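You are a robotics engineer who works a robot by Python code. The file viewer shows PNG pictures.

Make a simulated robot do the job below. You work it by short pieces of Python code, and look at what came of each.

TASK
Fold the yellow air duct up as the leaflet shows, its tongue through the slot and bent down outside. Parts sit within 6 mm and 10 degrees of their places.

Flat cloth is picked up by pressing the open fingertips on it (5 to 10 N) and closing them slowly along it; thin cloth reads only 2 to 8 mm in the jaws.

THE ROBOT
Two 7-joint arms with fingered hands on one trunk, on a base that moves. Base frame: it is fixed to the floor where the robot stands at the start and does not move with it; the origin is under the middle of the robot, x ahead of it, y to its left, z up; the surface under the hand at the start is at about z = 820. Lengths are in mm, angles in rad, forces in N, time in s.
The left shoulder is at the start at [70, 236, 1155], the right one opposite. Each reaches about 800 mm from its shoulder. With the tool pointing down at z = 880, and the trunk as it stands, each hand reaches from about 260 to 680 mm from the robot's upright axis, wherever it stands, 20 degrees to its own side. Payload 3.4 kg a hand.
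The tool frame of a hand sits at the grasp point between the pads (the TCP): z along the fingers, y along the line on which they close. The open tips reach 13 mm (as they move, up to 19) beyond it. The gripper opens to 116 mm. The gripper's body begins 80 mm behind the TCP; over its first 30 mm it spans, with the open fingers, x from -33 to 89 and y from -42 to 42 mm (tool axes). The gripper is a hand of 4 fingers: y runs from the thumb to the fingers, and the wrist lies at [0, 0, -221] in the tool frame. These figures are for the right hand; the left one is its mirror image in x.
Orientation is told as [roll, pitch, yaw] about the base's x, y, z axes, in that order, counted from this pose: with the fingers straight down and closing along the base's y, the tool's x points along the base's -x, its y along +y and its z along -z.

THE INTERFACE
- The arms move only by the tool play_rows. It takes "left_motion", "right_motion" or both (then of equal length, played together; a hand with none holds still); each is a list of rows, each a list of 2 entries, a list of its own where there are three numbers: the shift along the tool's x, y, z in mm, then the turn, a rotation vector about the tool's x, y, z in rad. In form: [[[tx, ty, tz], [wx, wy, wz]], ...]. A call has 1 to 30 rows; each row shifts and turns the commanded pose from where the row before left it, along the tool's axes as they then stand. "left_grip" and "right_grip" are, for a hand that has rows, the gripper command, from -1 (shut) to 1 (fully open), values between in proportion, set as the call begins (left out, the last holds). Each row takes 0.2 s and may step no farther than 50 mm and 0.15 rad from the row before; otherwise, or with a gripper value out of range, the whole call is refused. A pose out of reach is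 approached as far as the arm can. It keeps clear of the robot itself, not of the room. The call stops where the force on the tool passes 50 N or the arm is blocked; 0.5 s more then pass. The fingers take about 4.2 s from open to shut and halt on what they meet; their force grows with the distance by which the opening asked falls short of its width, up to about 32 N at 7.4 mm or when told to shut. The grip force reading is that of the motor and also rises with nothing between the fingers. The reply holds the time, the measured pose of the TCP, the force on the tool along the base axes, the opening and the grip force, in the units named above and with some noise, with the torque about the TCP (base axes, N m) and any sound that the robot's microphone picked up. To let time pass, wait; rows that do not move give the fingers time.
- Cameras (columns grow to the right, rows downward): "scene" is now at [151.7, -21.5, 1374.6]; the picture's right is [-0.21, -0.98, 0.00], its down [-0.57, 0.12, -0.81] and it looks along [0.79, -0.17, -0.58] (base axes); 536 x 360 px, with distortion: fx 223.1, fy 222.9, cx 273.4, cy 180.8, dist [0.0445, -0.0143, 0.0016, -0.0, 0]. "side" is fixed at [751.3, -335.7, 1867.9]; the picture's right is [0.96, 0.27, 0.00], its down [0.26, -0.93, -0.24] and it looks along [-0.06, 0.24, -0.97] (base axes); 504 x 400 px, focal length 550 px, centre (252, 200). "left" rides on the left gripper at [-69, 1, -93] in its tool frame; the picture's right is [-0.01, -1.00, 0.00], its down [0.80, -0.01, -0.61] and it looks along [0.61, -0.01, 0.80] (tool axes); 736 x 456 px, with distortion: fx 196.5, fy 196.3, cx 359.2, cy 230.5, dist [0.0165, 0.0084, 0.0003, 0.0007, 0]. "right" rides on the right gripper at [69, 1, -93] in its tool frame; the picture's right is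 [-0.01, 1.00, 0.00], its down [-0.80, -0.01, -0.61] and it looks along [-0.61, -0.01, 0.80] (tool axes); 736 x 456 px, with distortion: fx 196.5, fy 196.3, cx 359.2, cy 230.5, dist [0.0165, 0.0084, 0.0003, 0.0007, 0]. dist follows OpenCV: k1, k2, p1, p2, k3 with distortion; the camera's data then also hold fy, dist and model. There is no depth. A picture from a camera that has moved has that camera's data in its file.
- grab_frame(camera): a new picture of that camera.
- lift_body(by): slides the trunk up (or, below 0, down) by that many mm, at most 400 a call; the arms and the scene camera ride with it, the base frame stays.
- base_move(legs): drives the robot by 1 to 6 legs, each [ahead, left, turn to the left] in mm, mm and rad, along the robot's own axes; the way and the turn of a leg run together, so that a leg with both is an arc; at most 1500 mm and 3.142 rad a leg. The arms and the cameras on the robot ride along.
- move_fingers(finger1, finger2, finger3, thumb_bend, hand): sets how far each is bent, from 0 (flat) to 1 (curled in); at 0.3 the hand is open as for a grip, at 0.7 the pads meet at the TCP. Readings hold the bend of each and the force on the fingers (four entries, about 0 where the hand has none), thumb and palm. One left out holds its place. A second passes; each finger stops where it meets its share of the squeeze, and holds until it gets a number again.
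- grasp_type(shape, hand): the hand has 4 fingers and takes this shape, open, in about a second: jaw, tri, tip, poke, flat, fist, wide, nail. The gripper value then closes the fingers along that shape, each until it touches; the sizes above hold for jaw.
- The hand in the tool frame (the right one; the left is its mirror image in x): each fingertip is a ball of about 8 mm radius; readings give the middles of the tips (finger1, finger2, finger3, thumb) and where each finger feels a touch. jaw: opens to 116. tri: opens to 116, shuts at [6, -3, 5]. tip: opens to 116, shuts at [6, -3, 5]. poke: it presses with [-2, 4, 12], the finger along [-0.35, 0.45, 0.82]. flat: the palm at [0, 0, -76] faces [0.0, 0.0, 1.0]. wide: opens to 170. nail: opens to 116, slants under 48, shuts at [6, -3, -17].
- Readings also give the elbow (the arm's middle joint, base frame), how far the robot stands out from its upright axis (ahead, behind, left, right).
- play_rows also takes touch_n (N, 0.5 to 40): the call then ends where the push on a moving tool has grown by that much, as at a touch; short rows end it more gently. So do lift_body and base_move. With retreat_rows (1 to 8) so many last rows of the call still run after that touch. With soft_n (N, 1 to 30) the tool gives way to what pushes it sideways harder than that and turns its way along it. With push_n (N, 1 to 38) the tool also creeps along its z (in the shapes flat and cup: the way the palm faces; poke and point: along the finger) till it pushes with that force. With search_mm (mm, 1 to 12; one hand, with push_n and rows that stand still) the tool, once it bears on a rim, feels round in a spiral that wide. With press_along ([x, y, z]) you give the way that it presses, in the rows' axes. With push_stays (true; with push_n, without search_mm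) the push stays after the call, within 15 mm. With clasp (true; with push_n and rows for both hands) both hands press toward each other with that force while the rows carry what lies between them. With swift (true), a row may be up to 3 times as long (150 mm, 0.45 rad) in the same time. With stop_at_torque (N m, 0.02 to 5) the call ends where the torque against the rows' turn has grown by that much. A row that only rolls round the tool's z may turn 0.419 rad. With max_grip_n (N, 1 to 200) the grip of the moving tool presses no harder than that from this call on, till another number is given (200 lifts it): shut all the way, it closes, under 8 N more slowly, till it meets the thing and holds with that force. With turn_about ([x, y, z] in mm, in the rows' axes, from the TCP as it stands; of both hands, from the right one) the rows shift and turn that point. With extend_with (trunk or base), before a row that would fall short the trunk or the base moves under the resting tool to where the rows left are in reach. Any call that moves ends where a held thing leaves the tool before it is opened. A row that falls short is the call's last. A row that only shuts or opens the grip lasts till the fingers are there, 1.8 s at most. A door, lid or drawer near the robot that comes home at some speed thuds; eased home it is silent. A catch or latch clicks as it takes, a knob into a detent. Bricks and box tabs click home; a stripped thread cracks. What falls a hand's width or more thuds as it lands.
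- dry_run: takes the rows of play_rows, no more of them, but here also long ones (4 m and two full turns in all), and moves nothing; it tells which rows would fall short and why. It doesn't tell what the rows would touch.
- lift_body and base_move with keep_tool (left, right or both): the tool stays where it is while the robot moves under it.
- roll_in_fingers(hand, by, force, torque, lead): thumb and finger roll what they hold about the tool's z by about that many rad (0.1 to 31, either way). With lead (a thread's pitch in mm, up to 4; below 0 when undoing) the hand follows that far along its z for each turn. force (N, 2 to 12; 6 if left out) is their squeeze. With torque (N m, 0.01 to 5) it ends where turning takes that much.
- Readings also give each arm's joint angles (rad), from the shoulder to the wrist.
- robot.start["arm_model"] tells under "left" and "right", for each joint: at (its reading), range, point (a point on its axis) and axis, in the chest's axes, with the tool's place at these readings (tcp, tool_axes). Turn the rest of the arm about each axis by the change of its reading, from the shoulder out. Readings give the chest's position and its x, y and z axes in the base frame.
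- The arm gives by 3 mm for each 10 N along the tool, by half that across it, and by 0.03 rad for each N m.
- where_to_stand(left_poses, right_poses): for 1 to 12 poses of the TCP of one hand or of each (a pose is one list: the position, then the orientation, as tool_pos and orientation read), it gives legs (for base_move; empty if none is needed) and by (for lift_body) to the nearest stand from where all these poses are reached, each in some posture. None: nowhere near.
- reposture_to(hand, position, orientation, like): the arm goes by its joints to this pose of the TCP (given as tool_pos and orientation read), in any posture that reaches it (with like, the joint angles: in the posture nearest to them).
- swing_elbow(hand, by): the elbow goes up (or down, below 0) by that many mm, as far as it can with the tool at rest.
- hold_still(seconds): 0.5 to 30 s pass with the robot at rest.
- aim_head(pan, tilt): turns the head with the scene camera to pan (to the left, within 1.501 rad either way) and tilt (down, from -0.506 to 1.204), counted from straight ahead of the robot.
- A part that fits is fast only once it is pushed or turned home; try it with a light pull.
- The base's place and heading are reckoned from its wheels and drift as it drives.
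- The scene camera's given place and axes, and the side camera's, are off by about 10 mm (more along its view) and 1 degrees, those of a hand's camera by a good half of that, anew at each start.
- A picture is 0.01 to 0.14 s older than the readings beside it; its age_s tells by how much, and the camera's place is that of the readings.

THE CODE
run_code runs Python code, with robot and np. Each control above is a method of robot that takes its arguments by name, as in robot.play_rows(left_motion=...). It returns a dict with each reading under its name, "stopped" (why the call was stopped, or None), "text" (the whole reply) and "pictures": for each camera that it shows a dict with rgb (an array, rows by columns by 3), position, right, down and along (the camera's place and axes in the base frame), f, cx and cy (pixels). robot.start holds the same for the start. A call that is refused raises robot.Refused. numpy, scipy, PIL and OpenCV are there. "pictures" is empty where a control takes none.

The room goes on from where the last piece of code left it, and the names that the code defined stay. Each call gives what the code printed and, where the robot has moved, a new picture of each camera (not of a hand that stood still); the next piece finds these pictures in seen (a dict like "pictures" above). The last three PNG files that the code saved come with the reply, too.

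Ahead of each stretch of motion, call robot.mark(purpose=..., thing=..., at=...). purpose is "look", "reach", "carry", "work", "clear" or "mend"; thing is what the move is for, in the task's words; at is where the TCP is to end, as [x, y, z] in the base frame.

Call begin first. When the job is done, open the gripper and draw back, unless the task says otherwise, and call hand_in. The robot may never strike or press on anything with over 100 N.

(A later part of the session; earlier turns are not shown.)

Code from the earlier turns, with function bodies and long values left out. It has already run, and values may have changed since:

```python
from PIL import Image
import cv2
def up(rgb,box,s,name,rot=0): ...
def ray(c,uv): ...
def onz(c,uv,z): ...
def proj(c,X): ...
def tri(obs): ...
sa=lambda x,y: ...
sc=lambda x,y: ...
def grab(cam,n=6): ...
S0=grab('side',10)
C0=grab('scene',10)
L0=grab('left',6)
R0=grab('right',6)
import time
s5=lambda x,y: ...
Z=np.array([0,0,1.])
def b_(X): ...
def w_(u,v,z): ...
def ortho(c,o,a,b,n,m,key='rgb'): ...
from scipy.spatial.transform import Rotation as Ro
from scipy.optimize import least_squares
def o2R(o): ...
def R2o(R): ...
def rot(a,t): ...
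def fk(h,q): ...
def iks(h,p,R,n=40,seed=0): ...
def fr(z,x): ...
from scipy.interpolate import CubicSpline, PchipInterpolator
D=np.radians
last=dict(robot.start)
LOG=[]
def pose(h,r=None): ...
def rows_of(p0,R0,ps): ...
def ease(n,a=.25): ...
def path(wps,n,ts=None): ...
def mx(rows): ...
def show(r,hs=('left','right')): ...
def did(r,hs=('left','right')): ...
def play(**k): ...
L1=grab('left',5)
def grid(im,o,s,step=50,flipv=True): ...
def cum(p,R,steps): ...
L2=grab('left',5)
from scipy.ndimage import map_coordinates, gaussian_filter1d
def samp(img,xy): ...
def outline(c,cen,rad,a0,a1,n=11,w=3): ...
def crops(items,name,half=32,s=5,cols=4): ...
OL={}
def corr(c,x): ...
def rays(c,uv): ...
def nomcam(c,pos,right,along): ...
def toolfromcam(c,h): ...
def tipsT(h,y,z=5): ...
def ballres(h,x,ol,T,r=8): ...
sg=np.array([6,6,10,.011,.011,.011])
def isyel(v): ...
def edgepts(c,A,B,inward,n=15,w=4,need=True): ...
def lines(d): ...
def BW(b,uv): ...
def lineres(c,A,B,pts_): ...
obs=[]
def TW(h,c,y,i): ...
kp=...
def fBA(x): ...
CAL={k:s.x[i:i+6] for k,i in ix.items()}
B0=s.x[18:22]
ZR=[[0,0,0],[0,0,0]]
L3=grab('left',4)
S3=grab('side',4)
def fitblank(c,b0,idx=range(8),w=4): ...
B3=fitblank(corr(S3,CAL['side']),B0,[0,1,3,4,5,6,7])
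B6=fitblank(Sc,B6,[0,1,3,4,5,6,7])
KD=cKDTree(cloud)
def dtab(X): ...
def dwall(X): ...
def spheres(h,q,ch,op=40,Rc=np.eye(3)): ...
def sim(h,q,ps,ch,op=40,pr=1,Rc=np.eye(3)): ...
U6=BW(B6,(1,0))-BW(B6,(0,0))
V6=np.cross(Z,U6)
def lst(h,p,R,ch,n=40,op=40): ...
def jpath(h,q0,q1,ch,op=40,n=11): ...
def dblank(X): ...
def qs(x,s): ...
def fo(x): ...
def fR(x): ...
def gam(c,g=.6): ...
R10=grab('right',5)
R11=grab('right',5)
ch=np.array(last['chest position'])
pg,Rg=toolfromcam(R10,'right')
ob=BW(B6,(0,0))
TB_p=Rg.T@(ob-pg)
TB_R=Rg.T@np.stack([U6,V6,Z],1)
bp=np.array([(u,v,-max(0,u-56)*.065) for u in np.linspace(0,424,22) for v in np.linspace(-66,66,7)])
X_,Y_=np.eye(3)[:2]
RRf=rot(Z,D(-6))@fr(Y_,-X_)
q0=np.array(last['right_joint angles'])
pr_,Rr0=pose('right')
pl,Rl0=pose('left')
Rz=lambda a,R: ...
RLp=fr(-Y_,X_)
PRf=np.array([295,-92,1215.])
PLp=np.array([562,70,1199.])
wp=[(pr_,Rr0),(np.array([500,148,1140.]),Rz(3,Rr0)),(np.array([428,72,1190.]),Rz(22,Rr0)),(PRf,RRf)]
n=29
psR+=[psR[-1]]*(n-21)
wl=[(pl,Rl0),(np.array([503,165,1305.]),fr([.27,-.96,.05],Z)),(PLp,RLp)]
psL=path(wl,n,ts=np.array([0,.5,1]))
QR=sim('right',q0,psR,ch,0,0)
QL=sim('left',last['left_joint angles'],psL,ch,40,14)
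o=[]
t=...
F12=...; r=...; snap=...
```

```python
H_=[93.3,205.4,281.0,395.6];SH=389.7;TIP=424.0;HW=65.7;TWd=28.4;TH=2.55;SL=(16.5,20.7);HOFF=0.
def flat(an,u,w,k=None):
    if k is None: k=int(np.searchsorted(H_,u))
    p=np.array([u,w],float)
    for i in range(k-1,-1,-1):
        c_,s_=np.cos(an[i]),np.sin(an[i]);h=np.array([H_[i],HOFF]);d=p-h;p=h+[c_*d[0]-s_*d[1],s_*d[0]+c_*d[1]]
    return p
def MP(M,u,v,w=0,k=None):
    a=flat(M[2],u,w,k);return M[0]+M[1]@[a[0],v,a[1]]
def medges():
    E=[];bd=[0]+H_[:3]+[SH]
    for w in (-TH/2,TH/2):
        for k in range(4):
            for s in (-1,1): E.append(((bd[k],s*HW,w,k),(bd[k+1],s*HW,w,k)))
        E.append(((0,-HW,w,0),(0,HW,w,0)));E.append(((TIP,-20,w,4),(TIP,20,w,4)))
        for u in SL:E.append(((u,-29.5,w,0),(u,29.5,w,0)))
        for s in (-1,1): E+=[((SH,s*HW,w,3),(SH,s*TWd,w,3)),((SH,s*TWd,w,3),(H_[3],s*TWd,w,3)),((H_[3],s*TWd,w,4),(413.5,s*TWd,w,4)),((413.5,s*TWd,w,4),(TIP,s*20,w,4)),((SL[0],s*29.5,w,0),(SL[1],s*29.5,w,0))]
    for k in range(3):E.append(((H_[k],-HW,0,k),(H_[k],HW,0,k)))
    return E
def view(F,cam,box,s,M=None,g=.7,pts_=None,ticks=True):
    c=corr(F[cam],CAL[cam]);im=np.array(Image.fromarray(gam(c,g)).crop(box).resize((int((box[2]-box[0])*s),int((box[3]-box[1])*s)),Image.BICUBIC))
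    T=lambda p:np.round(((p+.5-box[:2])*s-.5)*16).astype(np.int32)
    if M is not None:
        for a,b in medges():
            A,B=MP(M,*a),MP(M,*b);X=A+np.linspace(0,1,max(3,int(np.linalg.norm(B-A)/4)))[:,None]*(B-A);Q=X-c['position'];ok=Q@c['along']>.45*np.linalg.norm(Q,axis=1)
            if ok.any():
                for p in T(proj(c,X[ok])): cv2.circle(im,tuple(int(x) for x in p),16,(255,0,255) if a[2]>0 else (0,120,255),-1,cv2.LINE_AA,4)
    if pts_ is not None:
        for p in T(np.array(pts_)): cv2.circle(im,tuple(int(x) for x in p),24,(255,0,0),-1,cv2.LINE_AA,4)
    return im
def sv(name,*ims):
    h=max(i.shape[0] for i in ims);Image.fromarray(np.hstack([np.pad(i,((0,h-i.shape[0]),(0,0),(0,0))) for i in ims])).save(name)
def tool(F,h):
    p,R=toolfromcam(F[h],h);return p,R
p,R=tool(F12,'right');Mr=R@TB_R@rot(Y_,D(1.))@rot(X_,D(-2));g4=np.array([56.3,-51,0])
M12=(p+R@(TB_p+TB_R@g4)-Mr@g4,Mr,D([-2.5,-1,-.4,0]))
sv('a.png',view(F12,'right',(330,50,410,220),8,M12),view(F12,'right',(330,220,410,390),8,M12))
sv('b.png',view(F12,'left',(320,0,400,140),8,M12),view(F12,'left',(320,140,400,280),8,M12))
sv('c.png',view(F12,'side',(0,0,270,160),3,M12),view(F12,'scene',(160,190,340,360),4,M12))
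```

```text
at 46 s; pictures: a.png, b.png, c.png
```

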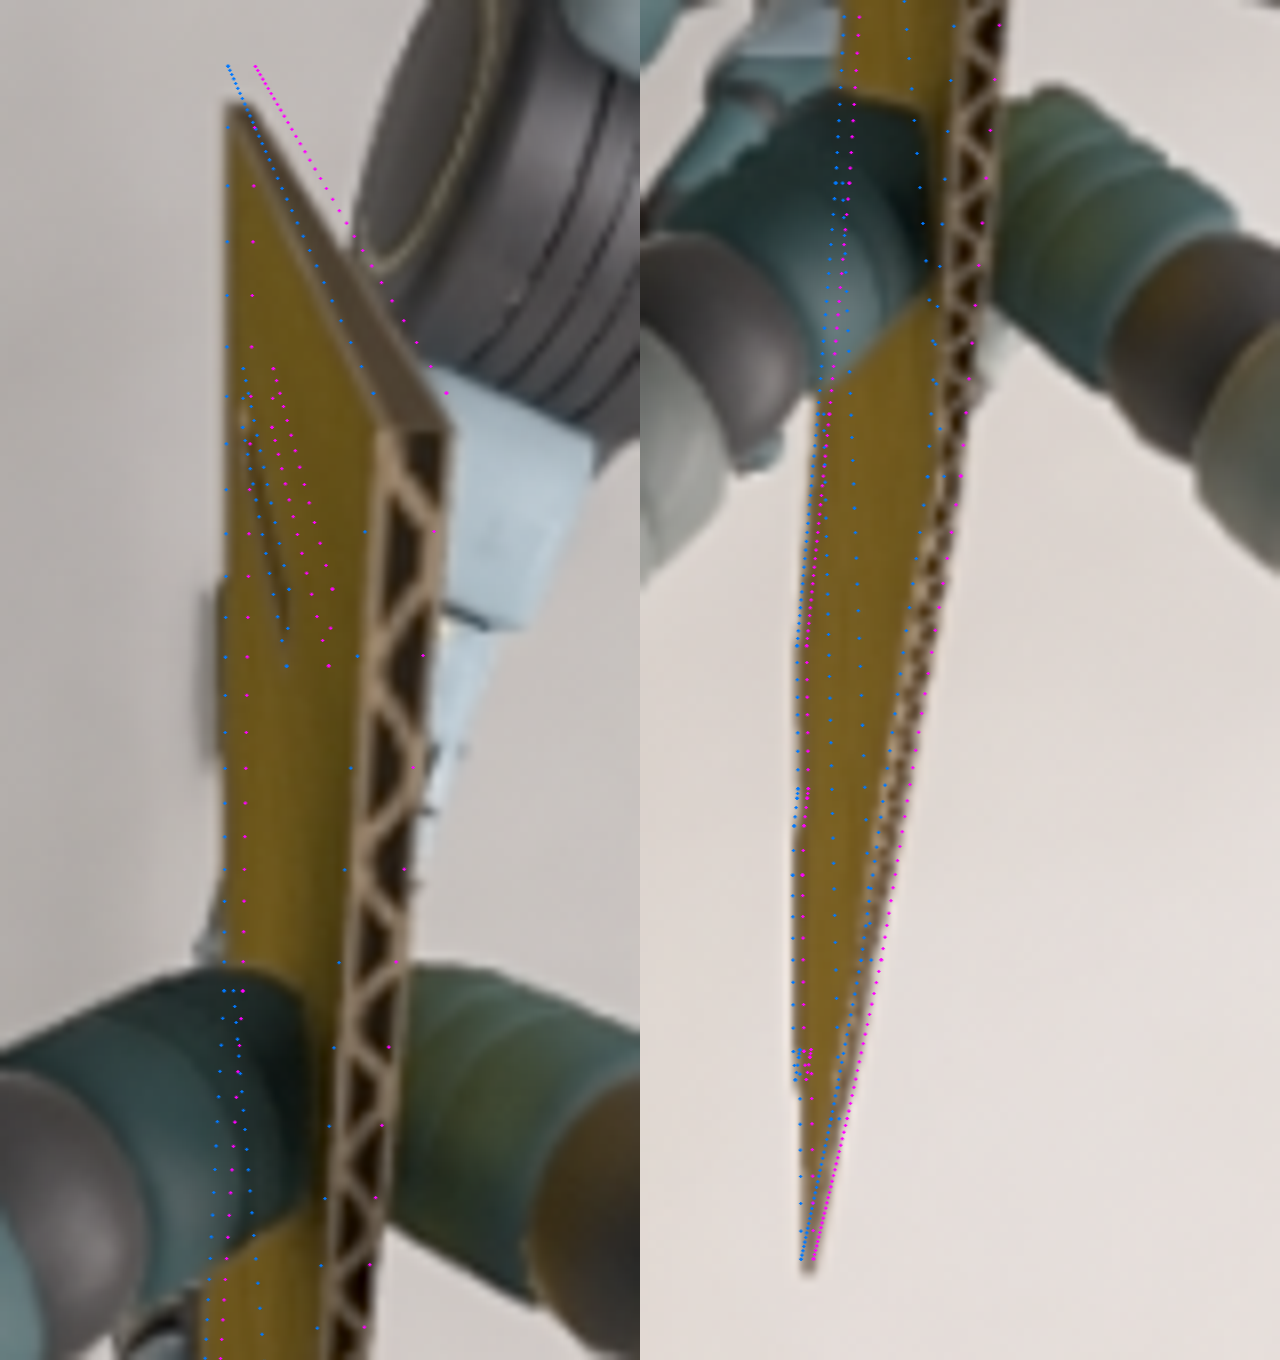

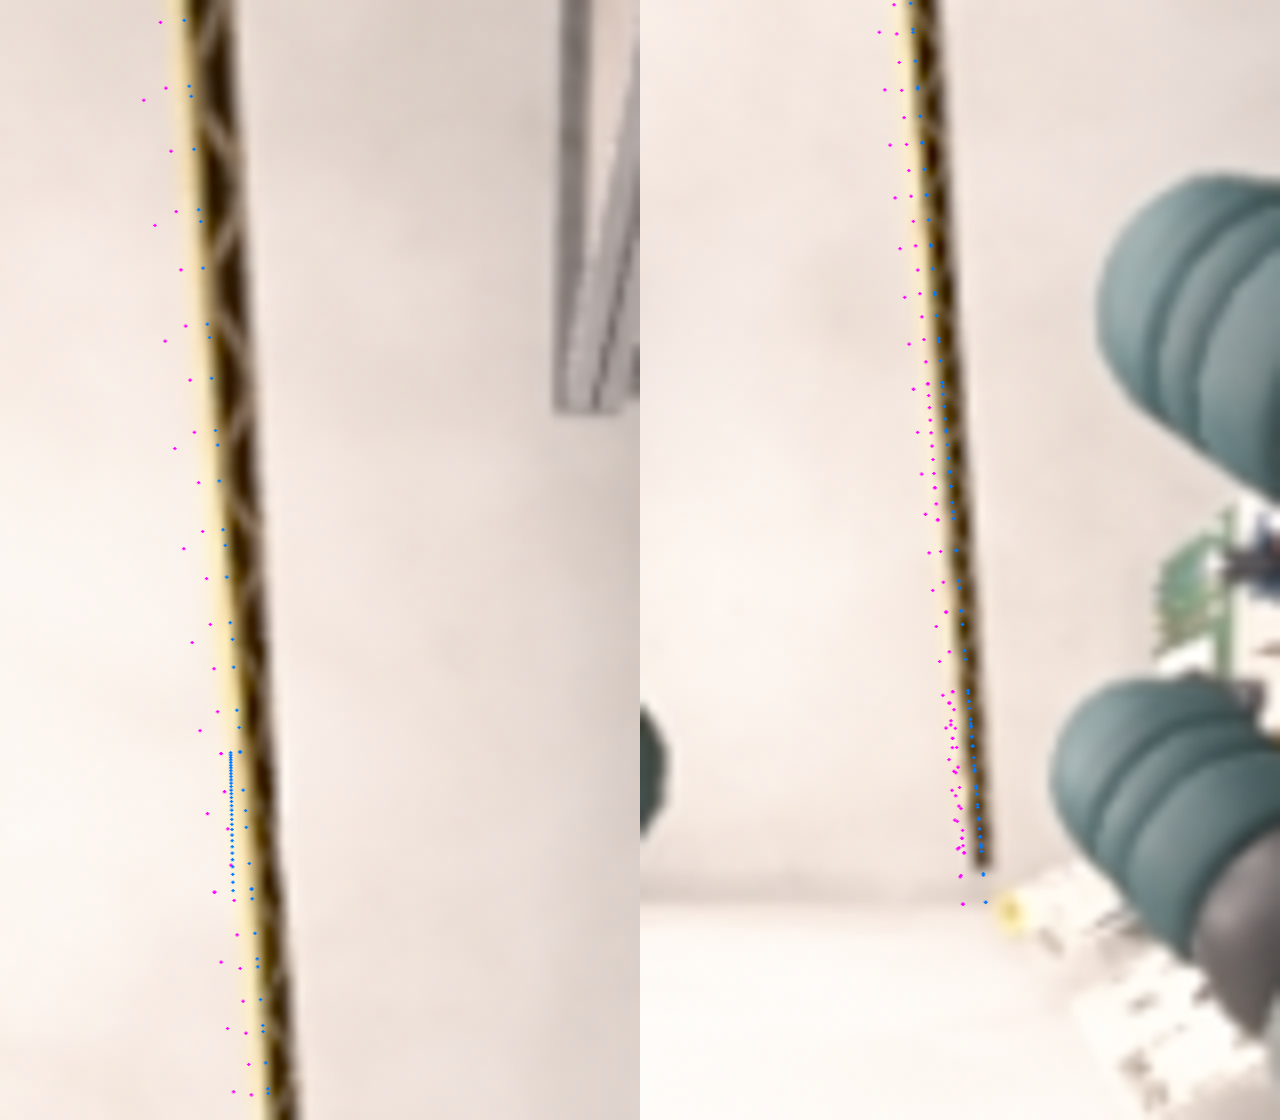

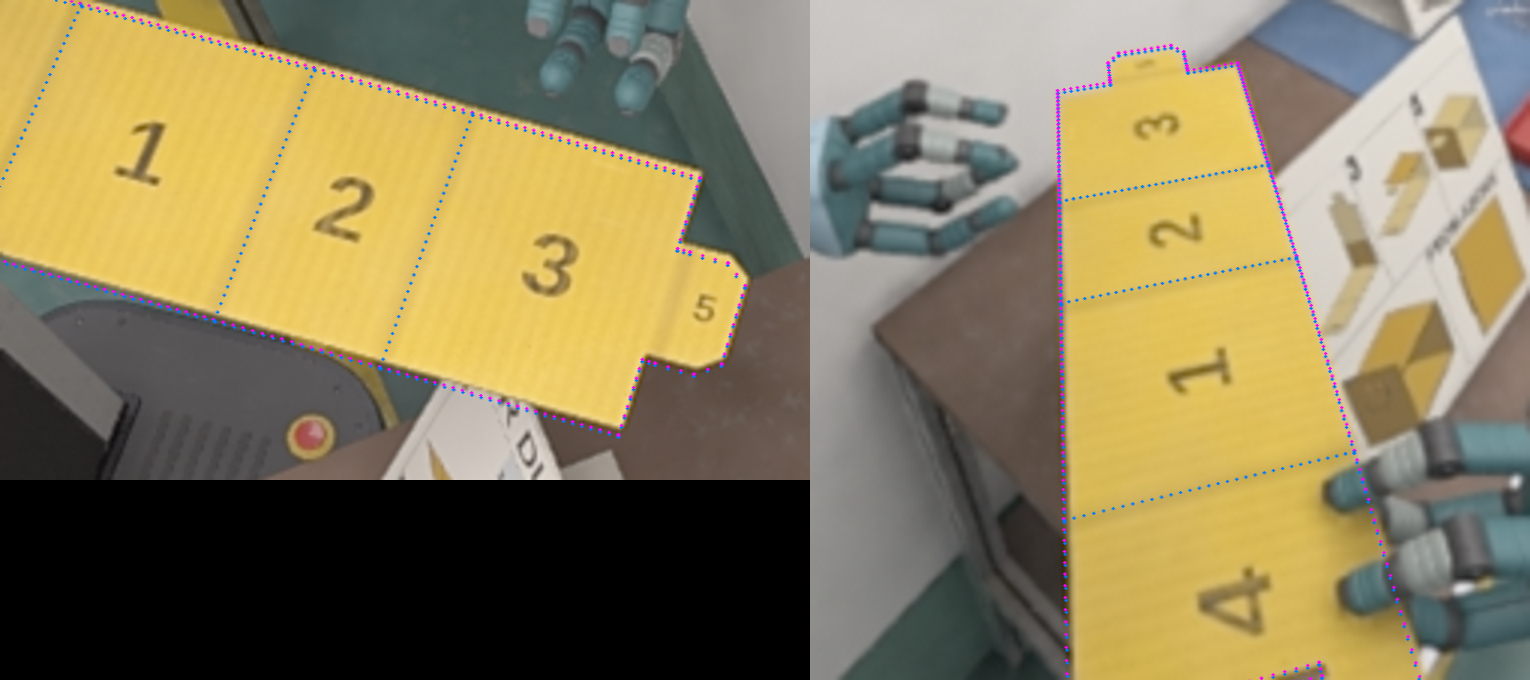

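```python
def find(c,M,a,b,n=10,w=2.5,t0=.06,t1=.94,thr=1.0,off=(0,0)):
    A,B=MP(M,*a),MP(M,*b);out=[];H,Wd=c['rgb'].shape[:2]
    for t in np.linspace(t0,t1,n):
        X=A+(B-A)*t;Q=X-c['position']
        if Q@c['along']<.45*np.linalg.norm(Q): continue
        p,q=proj(c,[X,X+(B-A)*.01])+off
        if not(4<p[0]<Wd-4 and 4<p[1]<H-4): continue
        d=np.array([-(q-p)[1],(q-p)[0]]);d/=np.linalg.norm(d);s=np.arange(-w-2,w+2,.1)
        g=np.linalg.norm(gaussian_filter1d(samp(c['rgbf'],p+s[:,None]*d),6,axis=0,order=1,mode='nearest'),axis=1);i=20+np.argmax(g[20:-20])
        if i in (20,len(g)-21) or g[i]<thr: continue
        out.append(p+s[i]*d)
    return np.array(out)
def sym(a):
    g=dict(H1=H_[0],H2=H_[1],H3=H_[2],H5=H_[3],SH=SH,TIP=TIP,W=HW,T=TWd,t=TH/2,S0=SL[0],S1=SL[1]);return eval(a,g) if not isinstance(a,tuple) else a
def Mx(M,x):
    g=np.array([56.3,0,0]);R=M[1]@Ro.from_rotvec(x[3:6]).as_matrix();return (M[0]+M[1]@(g+x[:3])-R@g,R,M[2]+x[6:10])
class Fr:
    def __init__(s,F,M,asg=(.2,.2,.2,.005)): s.F=F;s.M=M;s.o=[];s.asg=np.array(asg);s.z=None
    def e(s,cam,a,b,sig=.35,**k):
        p=find(corr(s.F[cam],CAL[cam.rstrip('0123456789')]),s.M,sym(a),sym(b),**k)
        if len(p): s.o.append((cam,compile(a,'','eval'),compile(b,'','eval'),p,sig))
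    def l(s,cam,a,b,p,sig=.35): s.o.append((cam,compile(a,'','eval'),compile(b,'','eval'),np.array(p,float),sig))
    def p(s,cam,a,uv,sig=.35): s.o.append((cam,compile(a,'','eval'),None,np.array([uv],float),sig))
    def pts(s,cam): return np.vstack([o[3] for o in s.o if o[0]==cam])
    def res(s,M,cams):
        return np.concatenate([(lineres(cams[c],MP(M,*sym(a)),MP(M,*sym(b)),p) if b else (proj(cams[c],MP(M,*sym(a)))-p).ravel())/sig for c,a,b,p,sig in s.o])
    def outl(s,cam,w=2.5,sides='+-',ks=range(4),end=True,tong=True):
        bd=['0','H1','H2','H3','SH']
        for g in sides:
            for k in ks: s.e(cam,f'({bd[k]},{g}W,t,{k})',f'({bd[k+1]},{g}W,t,{k})',n=7,w=w,sig=.5)
            if tong: s.e(cam,f'(SH,{g}W,t,3)',f'(SH,{g}T,t,3)',n=5,w=w,sig=.5,t0=.15,t1=.85);s.e(cam,f'(SH,{g}T,t,3)',f'(412,{g}T,t,3)',n=4,w=w,sig=.5,t0=.2,t1=.85)
        if end: s.e(cam,'(0,-W,t,0)','(0,W,t,0)',w=w,sig=.5)
        if tong: s.e(cam,'(TIP,-17,t,4)','(TIP,17,t,4)',n=6,w=w,sig=.5)
def px(box,s,x,y): return (box[0]+x/s-.5,box[1]+y/s-.5)
def MB(b): 
    u=BW(b,(1,0))-BW(b,(0,0));o=BW(b,(0,0));o[2]=b[2]-TH/2;return (o,np.stack([u,np.cross(Z,u),Z],1),np.zeros(4))
f0=Fr({'side':S0,'left':L0,'left1':L1,'left2':L2,'scene':C0},MB(B0),[1e-3]*4);f0.z=821.4
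ls=['(3,-W,t,0)','(SH,-W,t,3)'],['(3,W,t,0)','(SH,W,t,3)'],['(0,-W,t,0)','(0,W,t,0)'],['(SH,-W,t,3)','(SH,-T,t,3)'],['(SH,W,t,3)','(SH,T,t,3)'],['(SH,-T,t,3)','(412,-T,t,3)'],['(SH,T,t,3)','(412,T,t,3)'],['(TIP,-17,t,4)','(TIP,17,t,4)']
for nm,c,i,p_ in obs: f0.l([k for k,v in f0.F.items() if v is c][0],*ls[i],p_,.5)
f3=Fr({'side':S3,'left':L3},MB(B3),[1e-3]*4);f3.z=821.4;f3.outl('side',end=False);f3.outl('left',ks=(1,2,3),end=False)
b9=(290,180)
f3.l('left','(0,-W,t,0)','(0,W,t,0)',[px(b9,9,270,513),px(b9,9,540,622),px(b9,9,740,700)])
f3.l('left','(S0,-W,t,0)','(S0,W,t,0)',[px(b9,9,190,274),px(b9,9,480,377),px(b9,9,770,482)])
f3.l('left','(S1,-W,t,0)','(S1,W,t,0)',[px(b9,9,215,233),px(b9,9,500,335),px(b9,9,795,442)])
f12=Fr(F12,M12);f12.outl('side',w=3.5,end=False);f12.outl('scene',end=False)
br=(330,50);b2=(330-80,220)
f12.p('right','(0,W,0,0)',px(br,8,238,102));f12.p('right','(0,-W,t,0)',px(br,8,456,430));f12.p('right','(0,-W,-t,0)',px(br,8,377,430));f12.p('right','(SH,-W,0,3)',px(b2,8,808,1276));f12.p('right','(S1,-29.5,-t,0)',px(br,8,287,695),2)
f12.p('left','(SH,W,0,3)',px((240,140),8,983,868))
bd=['0','H1','H2','H3','SH']
for k in range(4):
    f12.e('right',f'({bd[k]},-W,t,{k})',f'({bd[k+1]},-W,t,{k})',n=10,w=2);f12.e('right',f'({bd[k]},W,-t,{k})',f'({bd[k+1]},W,-t,{k})',n=10,w=1.5) if k in(0,3) else None
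    if k>1:f12.e('left',f'({bd[k]},W,-t,{k})',f'({bd[k+1]},W,-t,{k})',n=12,w=2.5,off=(4,0))
def dimset(d):
    global HW,SH,TIP,TWd,TH,SL
    HW,SH,TIP,TWd,TH=d[:5];SL=(d[5],d[6])
def solve(frs,cal=False,extra=None,ps=(.5,.002)):
    names=['left','right','scene','side'];x0=[];sc_=[]
    if cal: x0=list(np.concatenate([CAL[n] for n in names]))+[HW,SH,TIP,TWd,TH,*SL];sc_=list(sg)*4+[1]*7
    idx=[];psg=np.r_[[ps[0]]*3,[ps[1]]*3]
    for f in frs:
        cs=sorted({o[0] for o in f.o});idx.append((len(x0),cs));x0+=[0]*(10+6*len(cs));sc_+=[1]*3+[.01]*7+list(psg)*len(cs)
    def cams_(x,f,i,cs):
        C_={n:x[6*j:6*j+6] for j,n in enumerate(names)} if cal else CAL
        return {c:corr(f.F[c],C_[c.rstrip('0123456789')]+x[i+10+6*j:i+16+6*j]*(.2 if c=='side' else 1)) for j,c in enumerate(cs)}
    def fun(x):
        res=[]
        if cal: dimset(x[24:31]);res+=[x[:12]/np.tile(sg,2),x[12:24]/np.tile(sg,2)/1.7,[(x[28]-2.55)/.1]]+extra(x)
        for f,(i,cs) in zip(frs,idx):
            M=Mx(f.M,x[i:i+10]);res+=[f.res(M,cams_(x,f,i,cs)),x[i+6:i+10]/f.asg,x[i:i+3]/10,x[i+3:i+6]/.1,x[i+10:i+10+6*len(cs)]/np.tile(psg,len(cs))]
            if f.z: res.append([(MP(M,u,v)[2]-f.z)/.3 for u in (130,380) for v in(-60,60)])
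        return np.concatenate(res)
    s=least_squares(fun,x0,loss='cauchy',f_scale=2,x_scale=sc_,max_nfev=30);fun(s.x)
    for f,(i,cs) in zip(frs,idx): f.cams=cams_(s.x,f,i,cs);f.M=Mx(f.M,s.x[i:i+10]);print('angles',np.degrees(f.M[2]),'med',np.median(abs(f.res(f.M,f.cams))).round(2),{c:(s.x[i+10+6*j:i+16+6*j]*[1,1,1,1e3,1e3,1e3]).round(1).tolist() for j,c in enumerate(cs) if c!='side'})
    if cal:
        for j,n in enumerate(names): CAL[n]=s.x[6*j:6*j+6];print(n,CAL[n]*[1,1,1,1e3,1e3,1e3])
        print(s.x[24:31])
    return s
def extra(x):
    C_={'scene':x[12:18],'side':x[18:24]};Sc=corr(S0,x[18:24]);t1=onz(Sc,(60,172),820);l1=onz(Sc,sa(78,438),821)
    return [ballres('left',x,OL['L0'],tipsT('left',66))/1,ballres('left',x,OL['L1'],tipsT('left',25.4))/1,ballres('right',x[6:],OL['R0'][::-1],tipsT('right',66))/1,ballres('right',x[6:],OL['R8'][::-1],tipsT('right',23.85))/1,(proj(corr(R0,x[6:]),[t1,l1])-[(428,50),(412,161)]).ravel()/1.5]+[(proj(corr(c,C_[nm]),X)[0]-uv)/1 for nm,c,X,uv in kp]
t0=time.time();solve([f12]);s=solve([f0,f3,f12],True,extra);print(time.time()-t0)
M12=f12.M
sv('a.png',view(F12,'right',(330,50,410,220),6,M12,pts_=f12.pts('right')),view(F12,'right',(330,220,410,390),6,M12,pts_=f12.pts('right')),view(F12,'left',(330,0,380,260),4,M12,pts_=f12.pts('left')))
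sv('b.png',view(f3.F,'left',(240,0,540,300),4,f3.M))
```

```text
angles [-3.09 -0.34  0.02 -0.03] med 0.25 {'left': [-0.5, 0.3, -0.0, -0.7, 0.2, -1.8], 'right': [-0.2, -0.2, 0.2, 10.6, -0.5, -0.1], 'scene': [-0.2, -0.2, -0.1, 2.5, -2.0, 11.8]}
angles [-0. -0. -0.  0.] med 0.11 {'left': [0.2, 0.0, -0.0, 0.0, 0.5, 0.8], 'left1': [0.0, 0.4, 0.3, -0.4, -0.1, 1.5], 'left2': [0.1, -0.0, -0.6, 0.1, 0.3, 0.4], 'scene': [0.0, -0.0, 0.1, 0.3, 1.0, -0.3]}
angles [-0.  0.  0.  0.] med 0.16 {'left': [-0.2, -0.1, -0.1, 0.6, -0.9, -0.4]}
angles [-3.07 -0.26 -0.07 -0.05] med 0.27 {'left': [-0.1, 1.5, -0.0, -1.5, 0.3, -0.8], 'right': [-0.0, -0.1, -0.3, 0.7, -0.1, -0.4], 'scene': [-0.0, -0.1, 0.0, 1.2, -0.1, 1.0]}
left [ 5.26  5.94 13.38 -3.76 11.8  -6.1 ]
right [-4.73  1.1  12.8  -9.28  1.16  0.74]
scene [-10.04   9.41 -10.48   2.5   10.54 -19.03]
side [ 4.19 -7.75  1.32  4.24 -5.92  4.7 ]
[ 65.36 386.77 420.78  28.25   2.58  16.42  20.44]
20.21295189857483
at 46 s; pictures: a.png, b.png
```

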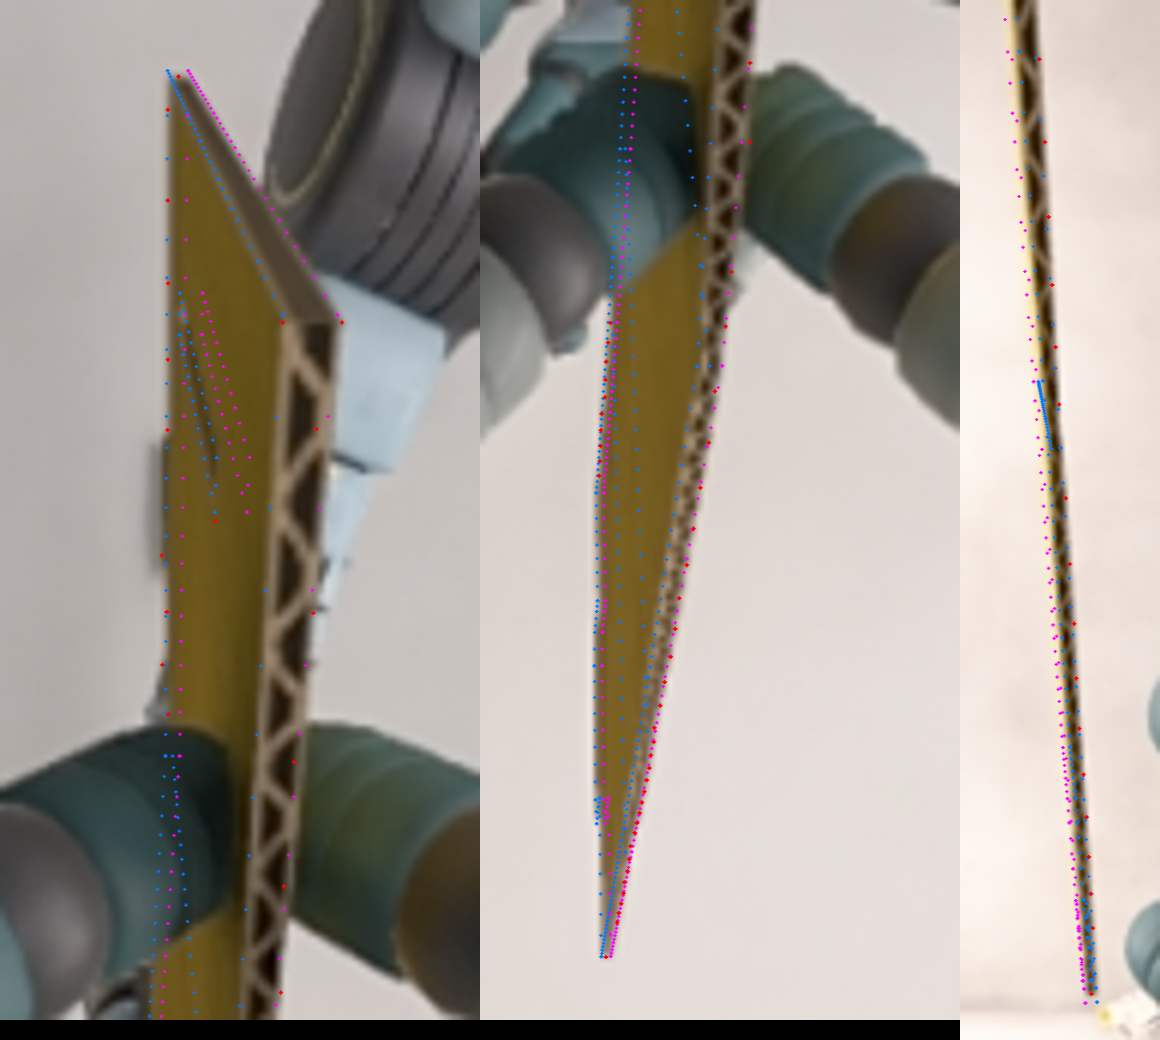

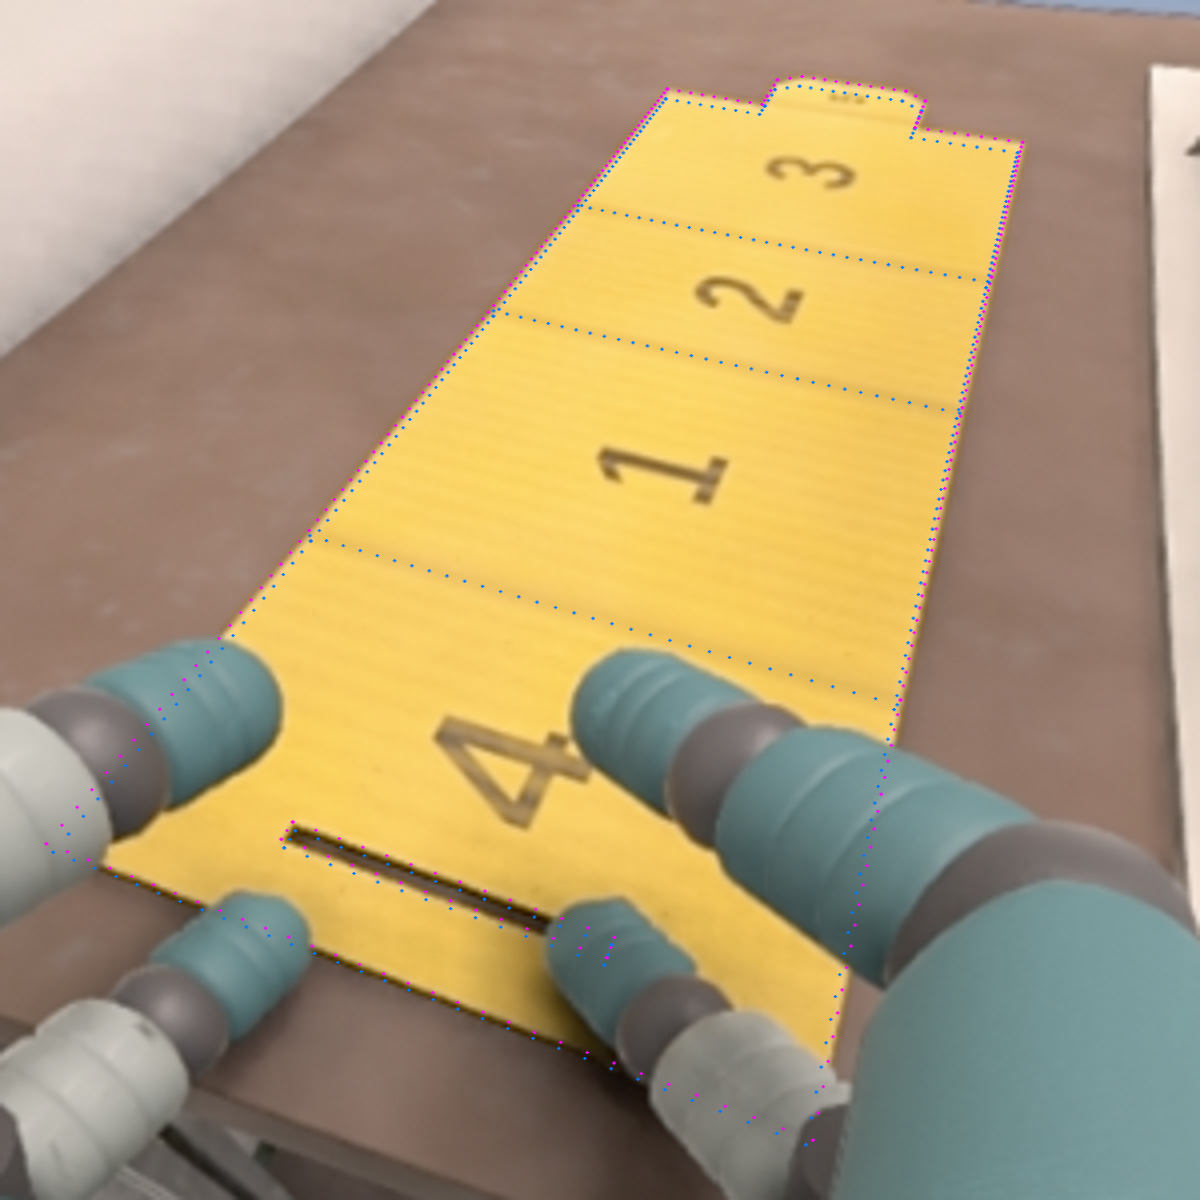

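```python
for f,cam,vs in ((f0,'side',(22,60)),(f0,'left1',(-60,-25)),(f0,'left1',(8,20)),(f3,'left',(-40,55)),(f12,'side',(-60,-22))):
    c=f.cams[cam];o=[]
    for u0 in (92.6,203.9,278.9,392.6):
        uu=np.arange(u0-8,u0+8,.2);vv=np.linspace(*(vs if u0<390 else(-24,24)),15)
        pr=samp(c['rgbf'],proj(c,[MP(f.M,u,v,TH/2) for u in uu for v in vv]))[:,:2].mean(1).reshape(len(uu),-1).mean(1)
        o.append(round(uu[20+np.argmax(gaussian_filter1d(pr,9,order=2,mode='nearest')[20:-20])],1))
    print(cam,np.array(o))
H_[:]=[92.6,203.9,278.9,392.6]
def PR(M,k): return M[1]@rot(Y_,-np.sum(M[2][:k]))
p,R=tool(F12,'right');print('R in panel4',M12[1].T@(p-M12[0]),np.degrees(Ro.from_matrix(M12[1].T@R@fr(Y_,-X_).T).as_rotvec()))
UL=H_[2]+42
PLg=MP(M12,UL,55.4);RLg=PR(M12,3)@fr(-Y_,X_);pl,Rl=tool(F12,'left');print(pl,PLg,R2o(RLg))
robot.mark(purpose='reach',thing='yellow air duct, panel 3',at=PLg.tolist())
r=play(left_motion=rows_of(pl,Rl,path([(pl,Rl),(PLg,RLg)],5)),left_grip=-0.75)
r=play(left_motion=[ZR]*4,left_grip=-1,max_grip_n=22)
F13=snap()
```

```text
side [ 92.8 204.1 279.3 392.6]
left1 [ 92.2 199.9 279.1 392.4]
left1 [ 92.  203.9 279.3 392.4]
left [ 93.  203.9 279.1 392. ]
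side [ 93.2 204.1 278.7 392.4]
R in panel4 [ 56.44 -54.    -0.28] [ 2.78 -0.94 -6.19]
[ 561.47   69.23 1197.91] [ 559.7    18.28 1192.87] [ 1.62 -0.08 -3.14]
t 47.7 stopped None chest [3.5, -0.8, 1421.4]
  * right_touch [[18.6, 2.2, 3.6], [-18.6, 1.3, 4.4], [-19.5, -0.3, 3.9], [18.6, -1.2, 3.4]]
  * left joints allow a turn about the tool's z of [4.538, -1.92]
   l tool_pos [559.9, 18.4, 1192.7]
   l orientation [1.62, -0.083, -3.139]
   l contact_force [0.4, 0.3, -0.3]
   l torque [0.01, -0.04, 0.02]
   l opening 13.9
   l finger_force 0.1
   l finger forces [0.1, 0.0, 0.1, 0.0, 0.0, 0.1]
   l fingertips [[-19.0, 15.2, 4.7], [18.7, 15.5, 4.6], [18.7, -15.2, 4.4], [-19.3, -15.0, 5.3]]
   l joint angles [0.981, 0.483, -1.285, 0.935, -0.223, 1.164, 1.292]
   l elbow [285.1, 335.8, 1287.8]
t 49.2 stopped None chest [3.4, -0.7, 1421.4]
  * left_mean force [-0.12, -0.13, 0.16]
  * left_touch [[-19.3, 2.3, 4.2], [18.5, 1.4, 4.8], [18.7, -1.8, 3.6], [-17.8, -0.7, 3.8]]
  * right_mean force [0.04, 0.05, -0.33]
  * right_touch [[19.3, 2.0, 4.4], [-18.4, 2.2, 3.8], [-19.2, -1.2, 4.4], [18.4, -0.6, 4.0]]
  * left joints allow a turn about the tool's z of [4.538, -1.92]
   l tool_pos [559.8, 18.1, 1192.6]
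   l orientation [1.62, -0.081, -3.139]
   l contact_force [0.0, 0.1, 0.4]
   l torque [0.01, -0.01, 0.07]
   l opening 0.0
   l finger_force 22.0
   l finger forces [20.8, 21.0, 20.1, 0.1, 21.7, 0.0]
   l fingertips [[-18.9, 7.3, 3.8], [18.9, 5.7, 4.6], [18.5, -6.2, 3.7], [-18.6, -6.7, 4.0]]
   l joint angles [0.979, 0.483, -1.285, 0.939, -0.222, 1.161, 1.29]
   l elbow [285.1, 335.8, 1287.8]
at 49 s; pictures: scene, left, side
```

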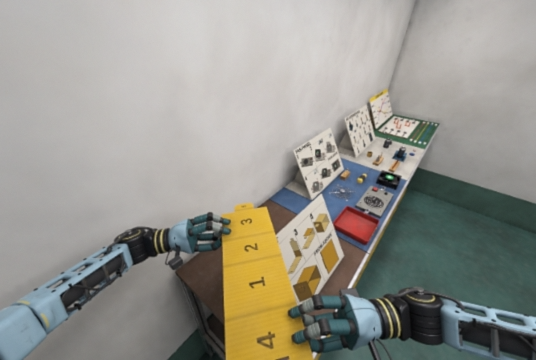

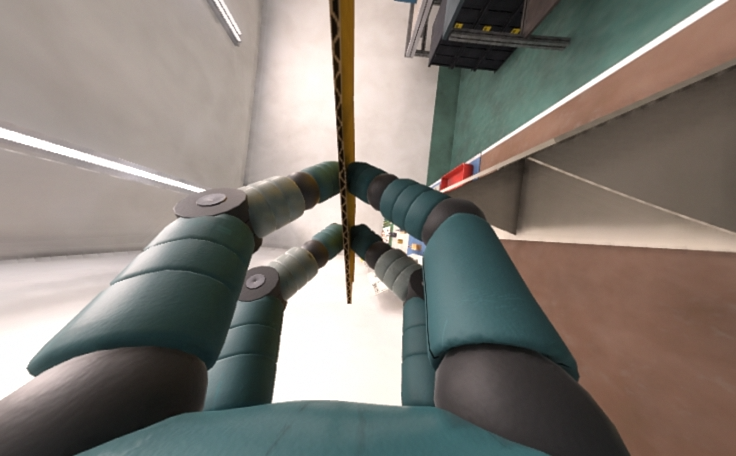

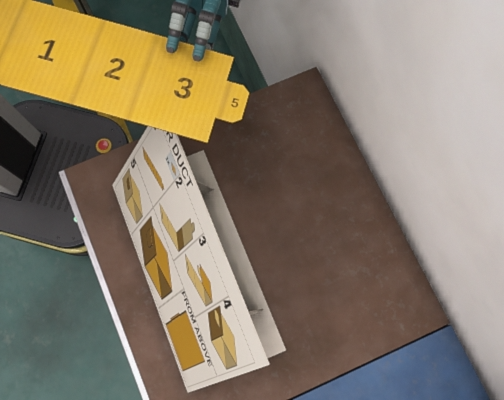

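```python
def mkM(o,an,R1=np.eye(3)):
    an=np.r_[D(np.array(an,float)),0][:4];R=R1@rot(Y_,an[0]);return (np.array(o,float)-R@[H_[0],0,0],R,an)
def grips(M,pr,Rr,pl,Rl):
    R3=PR(M,3);return {'right':(M[1].T@(pr-M[0]),M[1].T@Rr),'left':(R3.T@(pl-MP(M,H_[2],0,0,3)),R3.T@Rl)}
def hands(M,G):
    R3=PR(M,3);return {'right':(M[0]+M[1]@G['right'][0],M[1]@G['right'][1]),'left':(MP(M,H_[2],0,0,3)+R3@G['left'][0],R3@G['left'][1])}
def sl(A,B,s): return A@Ro.from_rotvec(s*Ro.from_matrix(A.T@B).as_rotvec()).as_matrix()
def avg(*ps): return np.mean([p for p,R in ps],0),Ro.from_matrix([R for p,R in ps]).mean().as_matrix()
CM={'right':avg(tool(F12,'right'),tool(F13,'right'),pose('right'),pose('right',LOG[-2])),'left':avg(tool(F13,'left'),pose('left'),pose('left',LOG[-2]))}
G0=grips(M12,*CM['right'],*CM['left']);print(G0['right'][0],G0['left'][0])
G1={'right':(G0['right'][0]*[1,1,0]+[0,0,-.5],rot(Z,D(-6.19))@fr(Y_,-X_)),'left':(G0['left'][0]*[1,1,0]+[0,0,-.3],fr(-Y_,X_))}
def Gm(A,B,s): return {h:(A[h][0]*(1-s)+B[h][0]*s,sl(A[h][1],B[h][1],s)) for h in A}
def run2(hs,still=0,dry=False,**k):
    rows={h+'_motion':rows_of(*CM[h],[x[h] for x in hs])+[ZR]*still for h in ('left','right')}
    print({a:np.array(mx(b)) for a,b in rows.items()});t=robot.dry_run(**rows)['text'].split('\n')[0];print(t)
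    if dry or not t.startswith('every'): return
    r=play(**rows,**k)
    for h in CM: CM[h]=hs[-1][h] if not r['stopped'] else pose(h)
    for h in CM: p,R=pose(h);print(h,'off',p-CM[h][0],np.degrees(Ro.from_matrix(R@CM[h][1].T).as_rotvec()))
    return r
o0=MP(M12,H_[0],0,0,0);R10_=PR(M12,1);a0=np.degrees(M12[2][:3]);print(o0)
o1=np.array([348,-38,1216.])
ai=PchipInterpolator([0,.3,1],[a0,[1.5,7,2],[0,38,0]]);hs=[]
for s in ease(10):
    b=min(1,s/.4);x=hands(mkM(o0+(o1-o0)*s*s,ai(s),sl(R10_,np.eye(3),b)),Gm(G0,G1,b))
    x['left']=(x['left'][0]+X_*.7*np.sin(np.pi*min(1,s/.5)),x['left'][1]);hs.append(x)
robot.mark(purpose='work',thing='yellow air duct: fold panel 2 up (step 2)',at=hands(mkM([400,-38,1210],[0,90,0]),G1)['left'][0].tolist())
r=run2(hs)
F14=snap();M14=mkM(o1,[0,38,0])
sv('a.png',view(F14,'right',(300,40,500,400),3,M14),view(F14,'left',(260,0,460,360),3,M14))
sv('c.png',view(F14,'side',(0,0,270,160),3,M14),view(F14,'scene',(160,150,340,360),4,M14))
```

```text
[ 56.35 -54.58  -0.18] [42.39 55.13 -0.12]
[ 332.41  -37.43 1213.61]
{'left_motion': array([14.95,  0.11]), 'right_motion': array([3.41, 0.02])}
every row is in reach
t 51.9 stopped None chest [3.4, -0.5, 1421.3]
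  * left_touch [[-18.9, 2.5, 3.8], [17.4, 0.5, 5.2], [19.0, -1.8, 3.7], [-17.4, -1.0, 4.5]]
  * right_touch [[19.7, 1.5, 4.3], [-19.2, 1.0, 4.4], [-19.0, -1.8, 3.8], [19.1, -0.4, 3.2]]
  * left joints allow a turn about the tool's z of [4.189, -2.793]
  * right joints allow a turn about the tool's z of [2.094, -4.712]
   l tool_pos [552.3, 18.8, 1290.6]
   l orientation [1.569, 0.666, -3.142]
   l contact_force [5.0, 1.3, 1.0]
   l torque [-0.06, -0.05, 0.07]
   l opening 0.0
   l finger_force 21.4
   l finger forces [19.5, 21.9, 21.4, 0.1, 21.9, 0.0]
   l fingertips [[-18.9, 7.3, 3.8], [18.9, 5.7, 4.6], [18.5, -6.2, 3.7], [-17.5, -5.3, 4.3]]
   l joint angles [1.072, 0.651, -1.192, 1.285, -0.358, 1.002, 0.838]
   l elbow [278.9, 381.4, 1321.7]
   r tool_pos [309.5, -94.6, 1216.0]
   r orientation [1.567, 0.002, -0.106]
   r contact_force [-3.6, -0.6, -1.0]
   r torque [0.04, 0.0, 0.08]
   r opening 0.6
   r finger_force 22.1
   r finger forces [21.9, 19.6, 21.0, 0.0, 22.1, 0.1]
   r fingertips [[19.1, 5.8, 3.8], [-19.0, 6.5, 4.1], [-19.2, -5.3, 4.0], [19.4, -5.6, 4.3]]
   r joint angles [-0.258, 1.328, -0.436, 2.232, -0.229, 0.735, 1.019]
   r elbow [75.0, -498.9, 1340.9]
right off [-2.25 -2.02  0.5 ] [-0.2   0.14  0.12]
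left off [0.31 1.67 2.57] [ 0.08 -0.16  0.04]
at 52 s; pictures: scene, right, left, side, a.png, c.png
```

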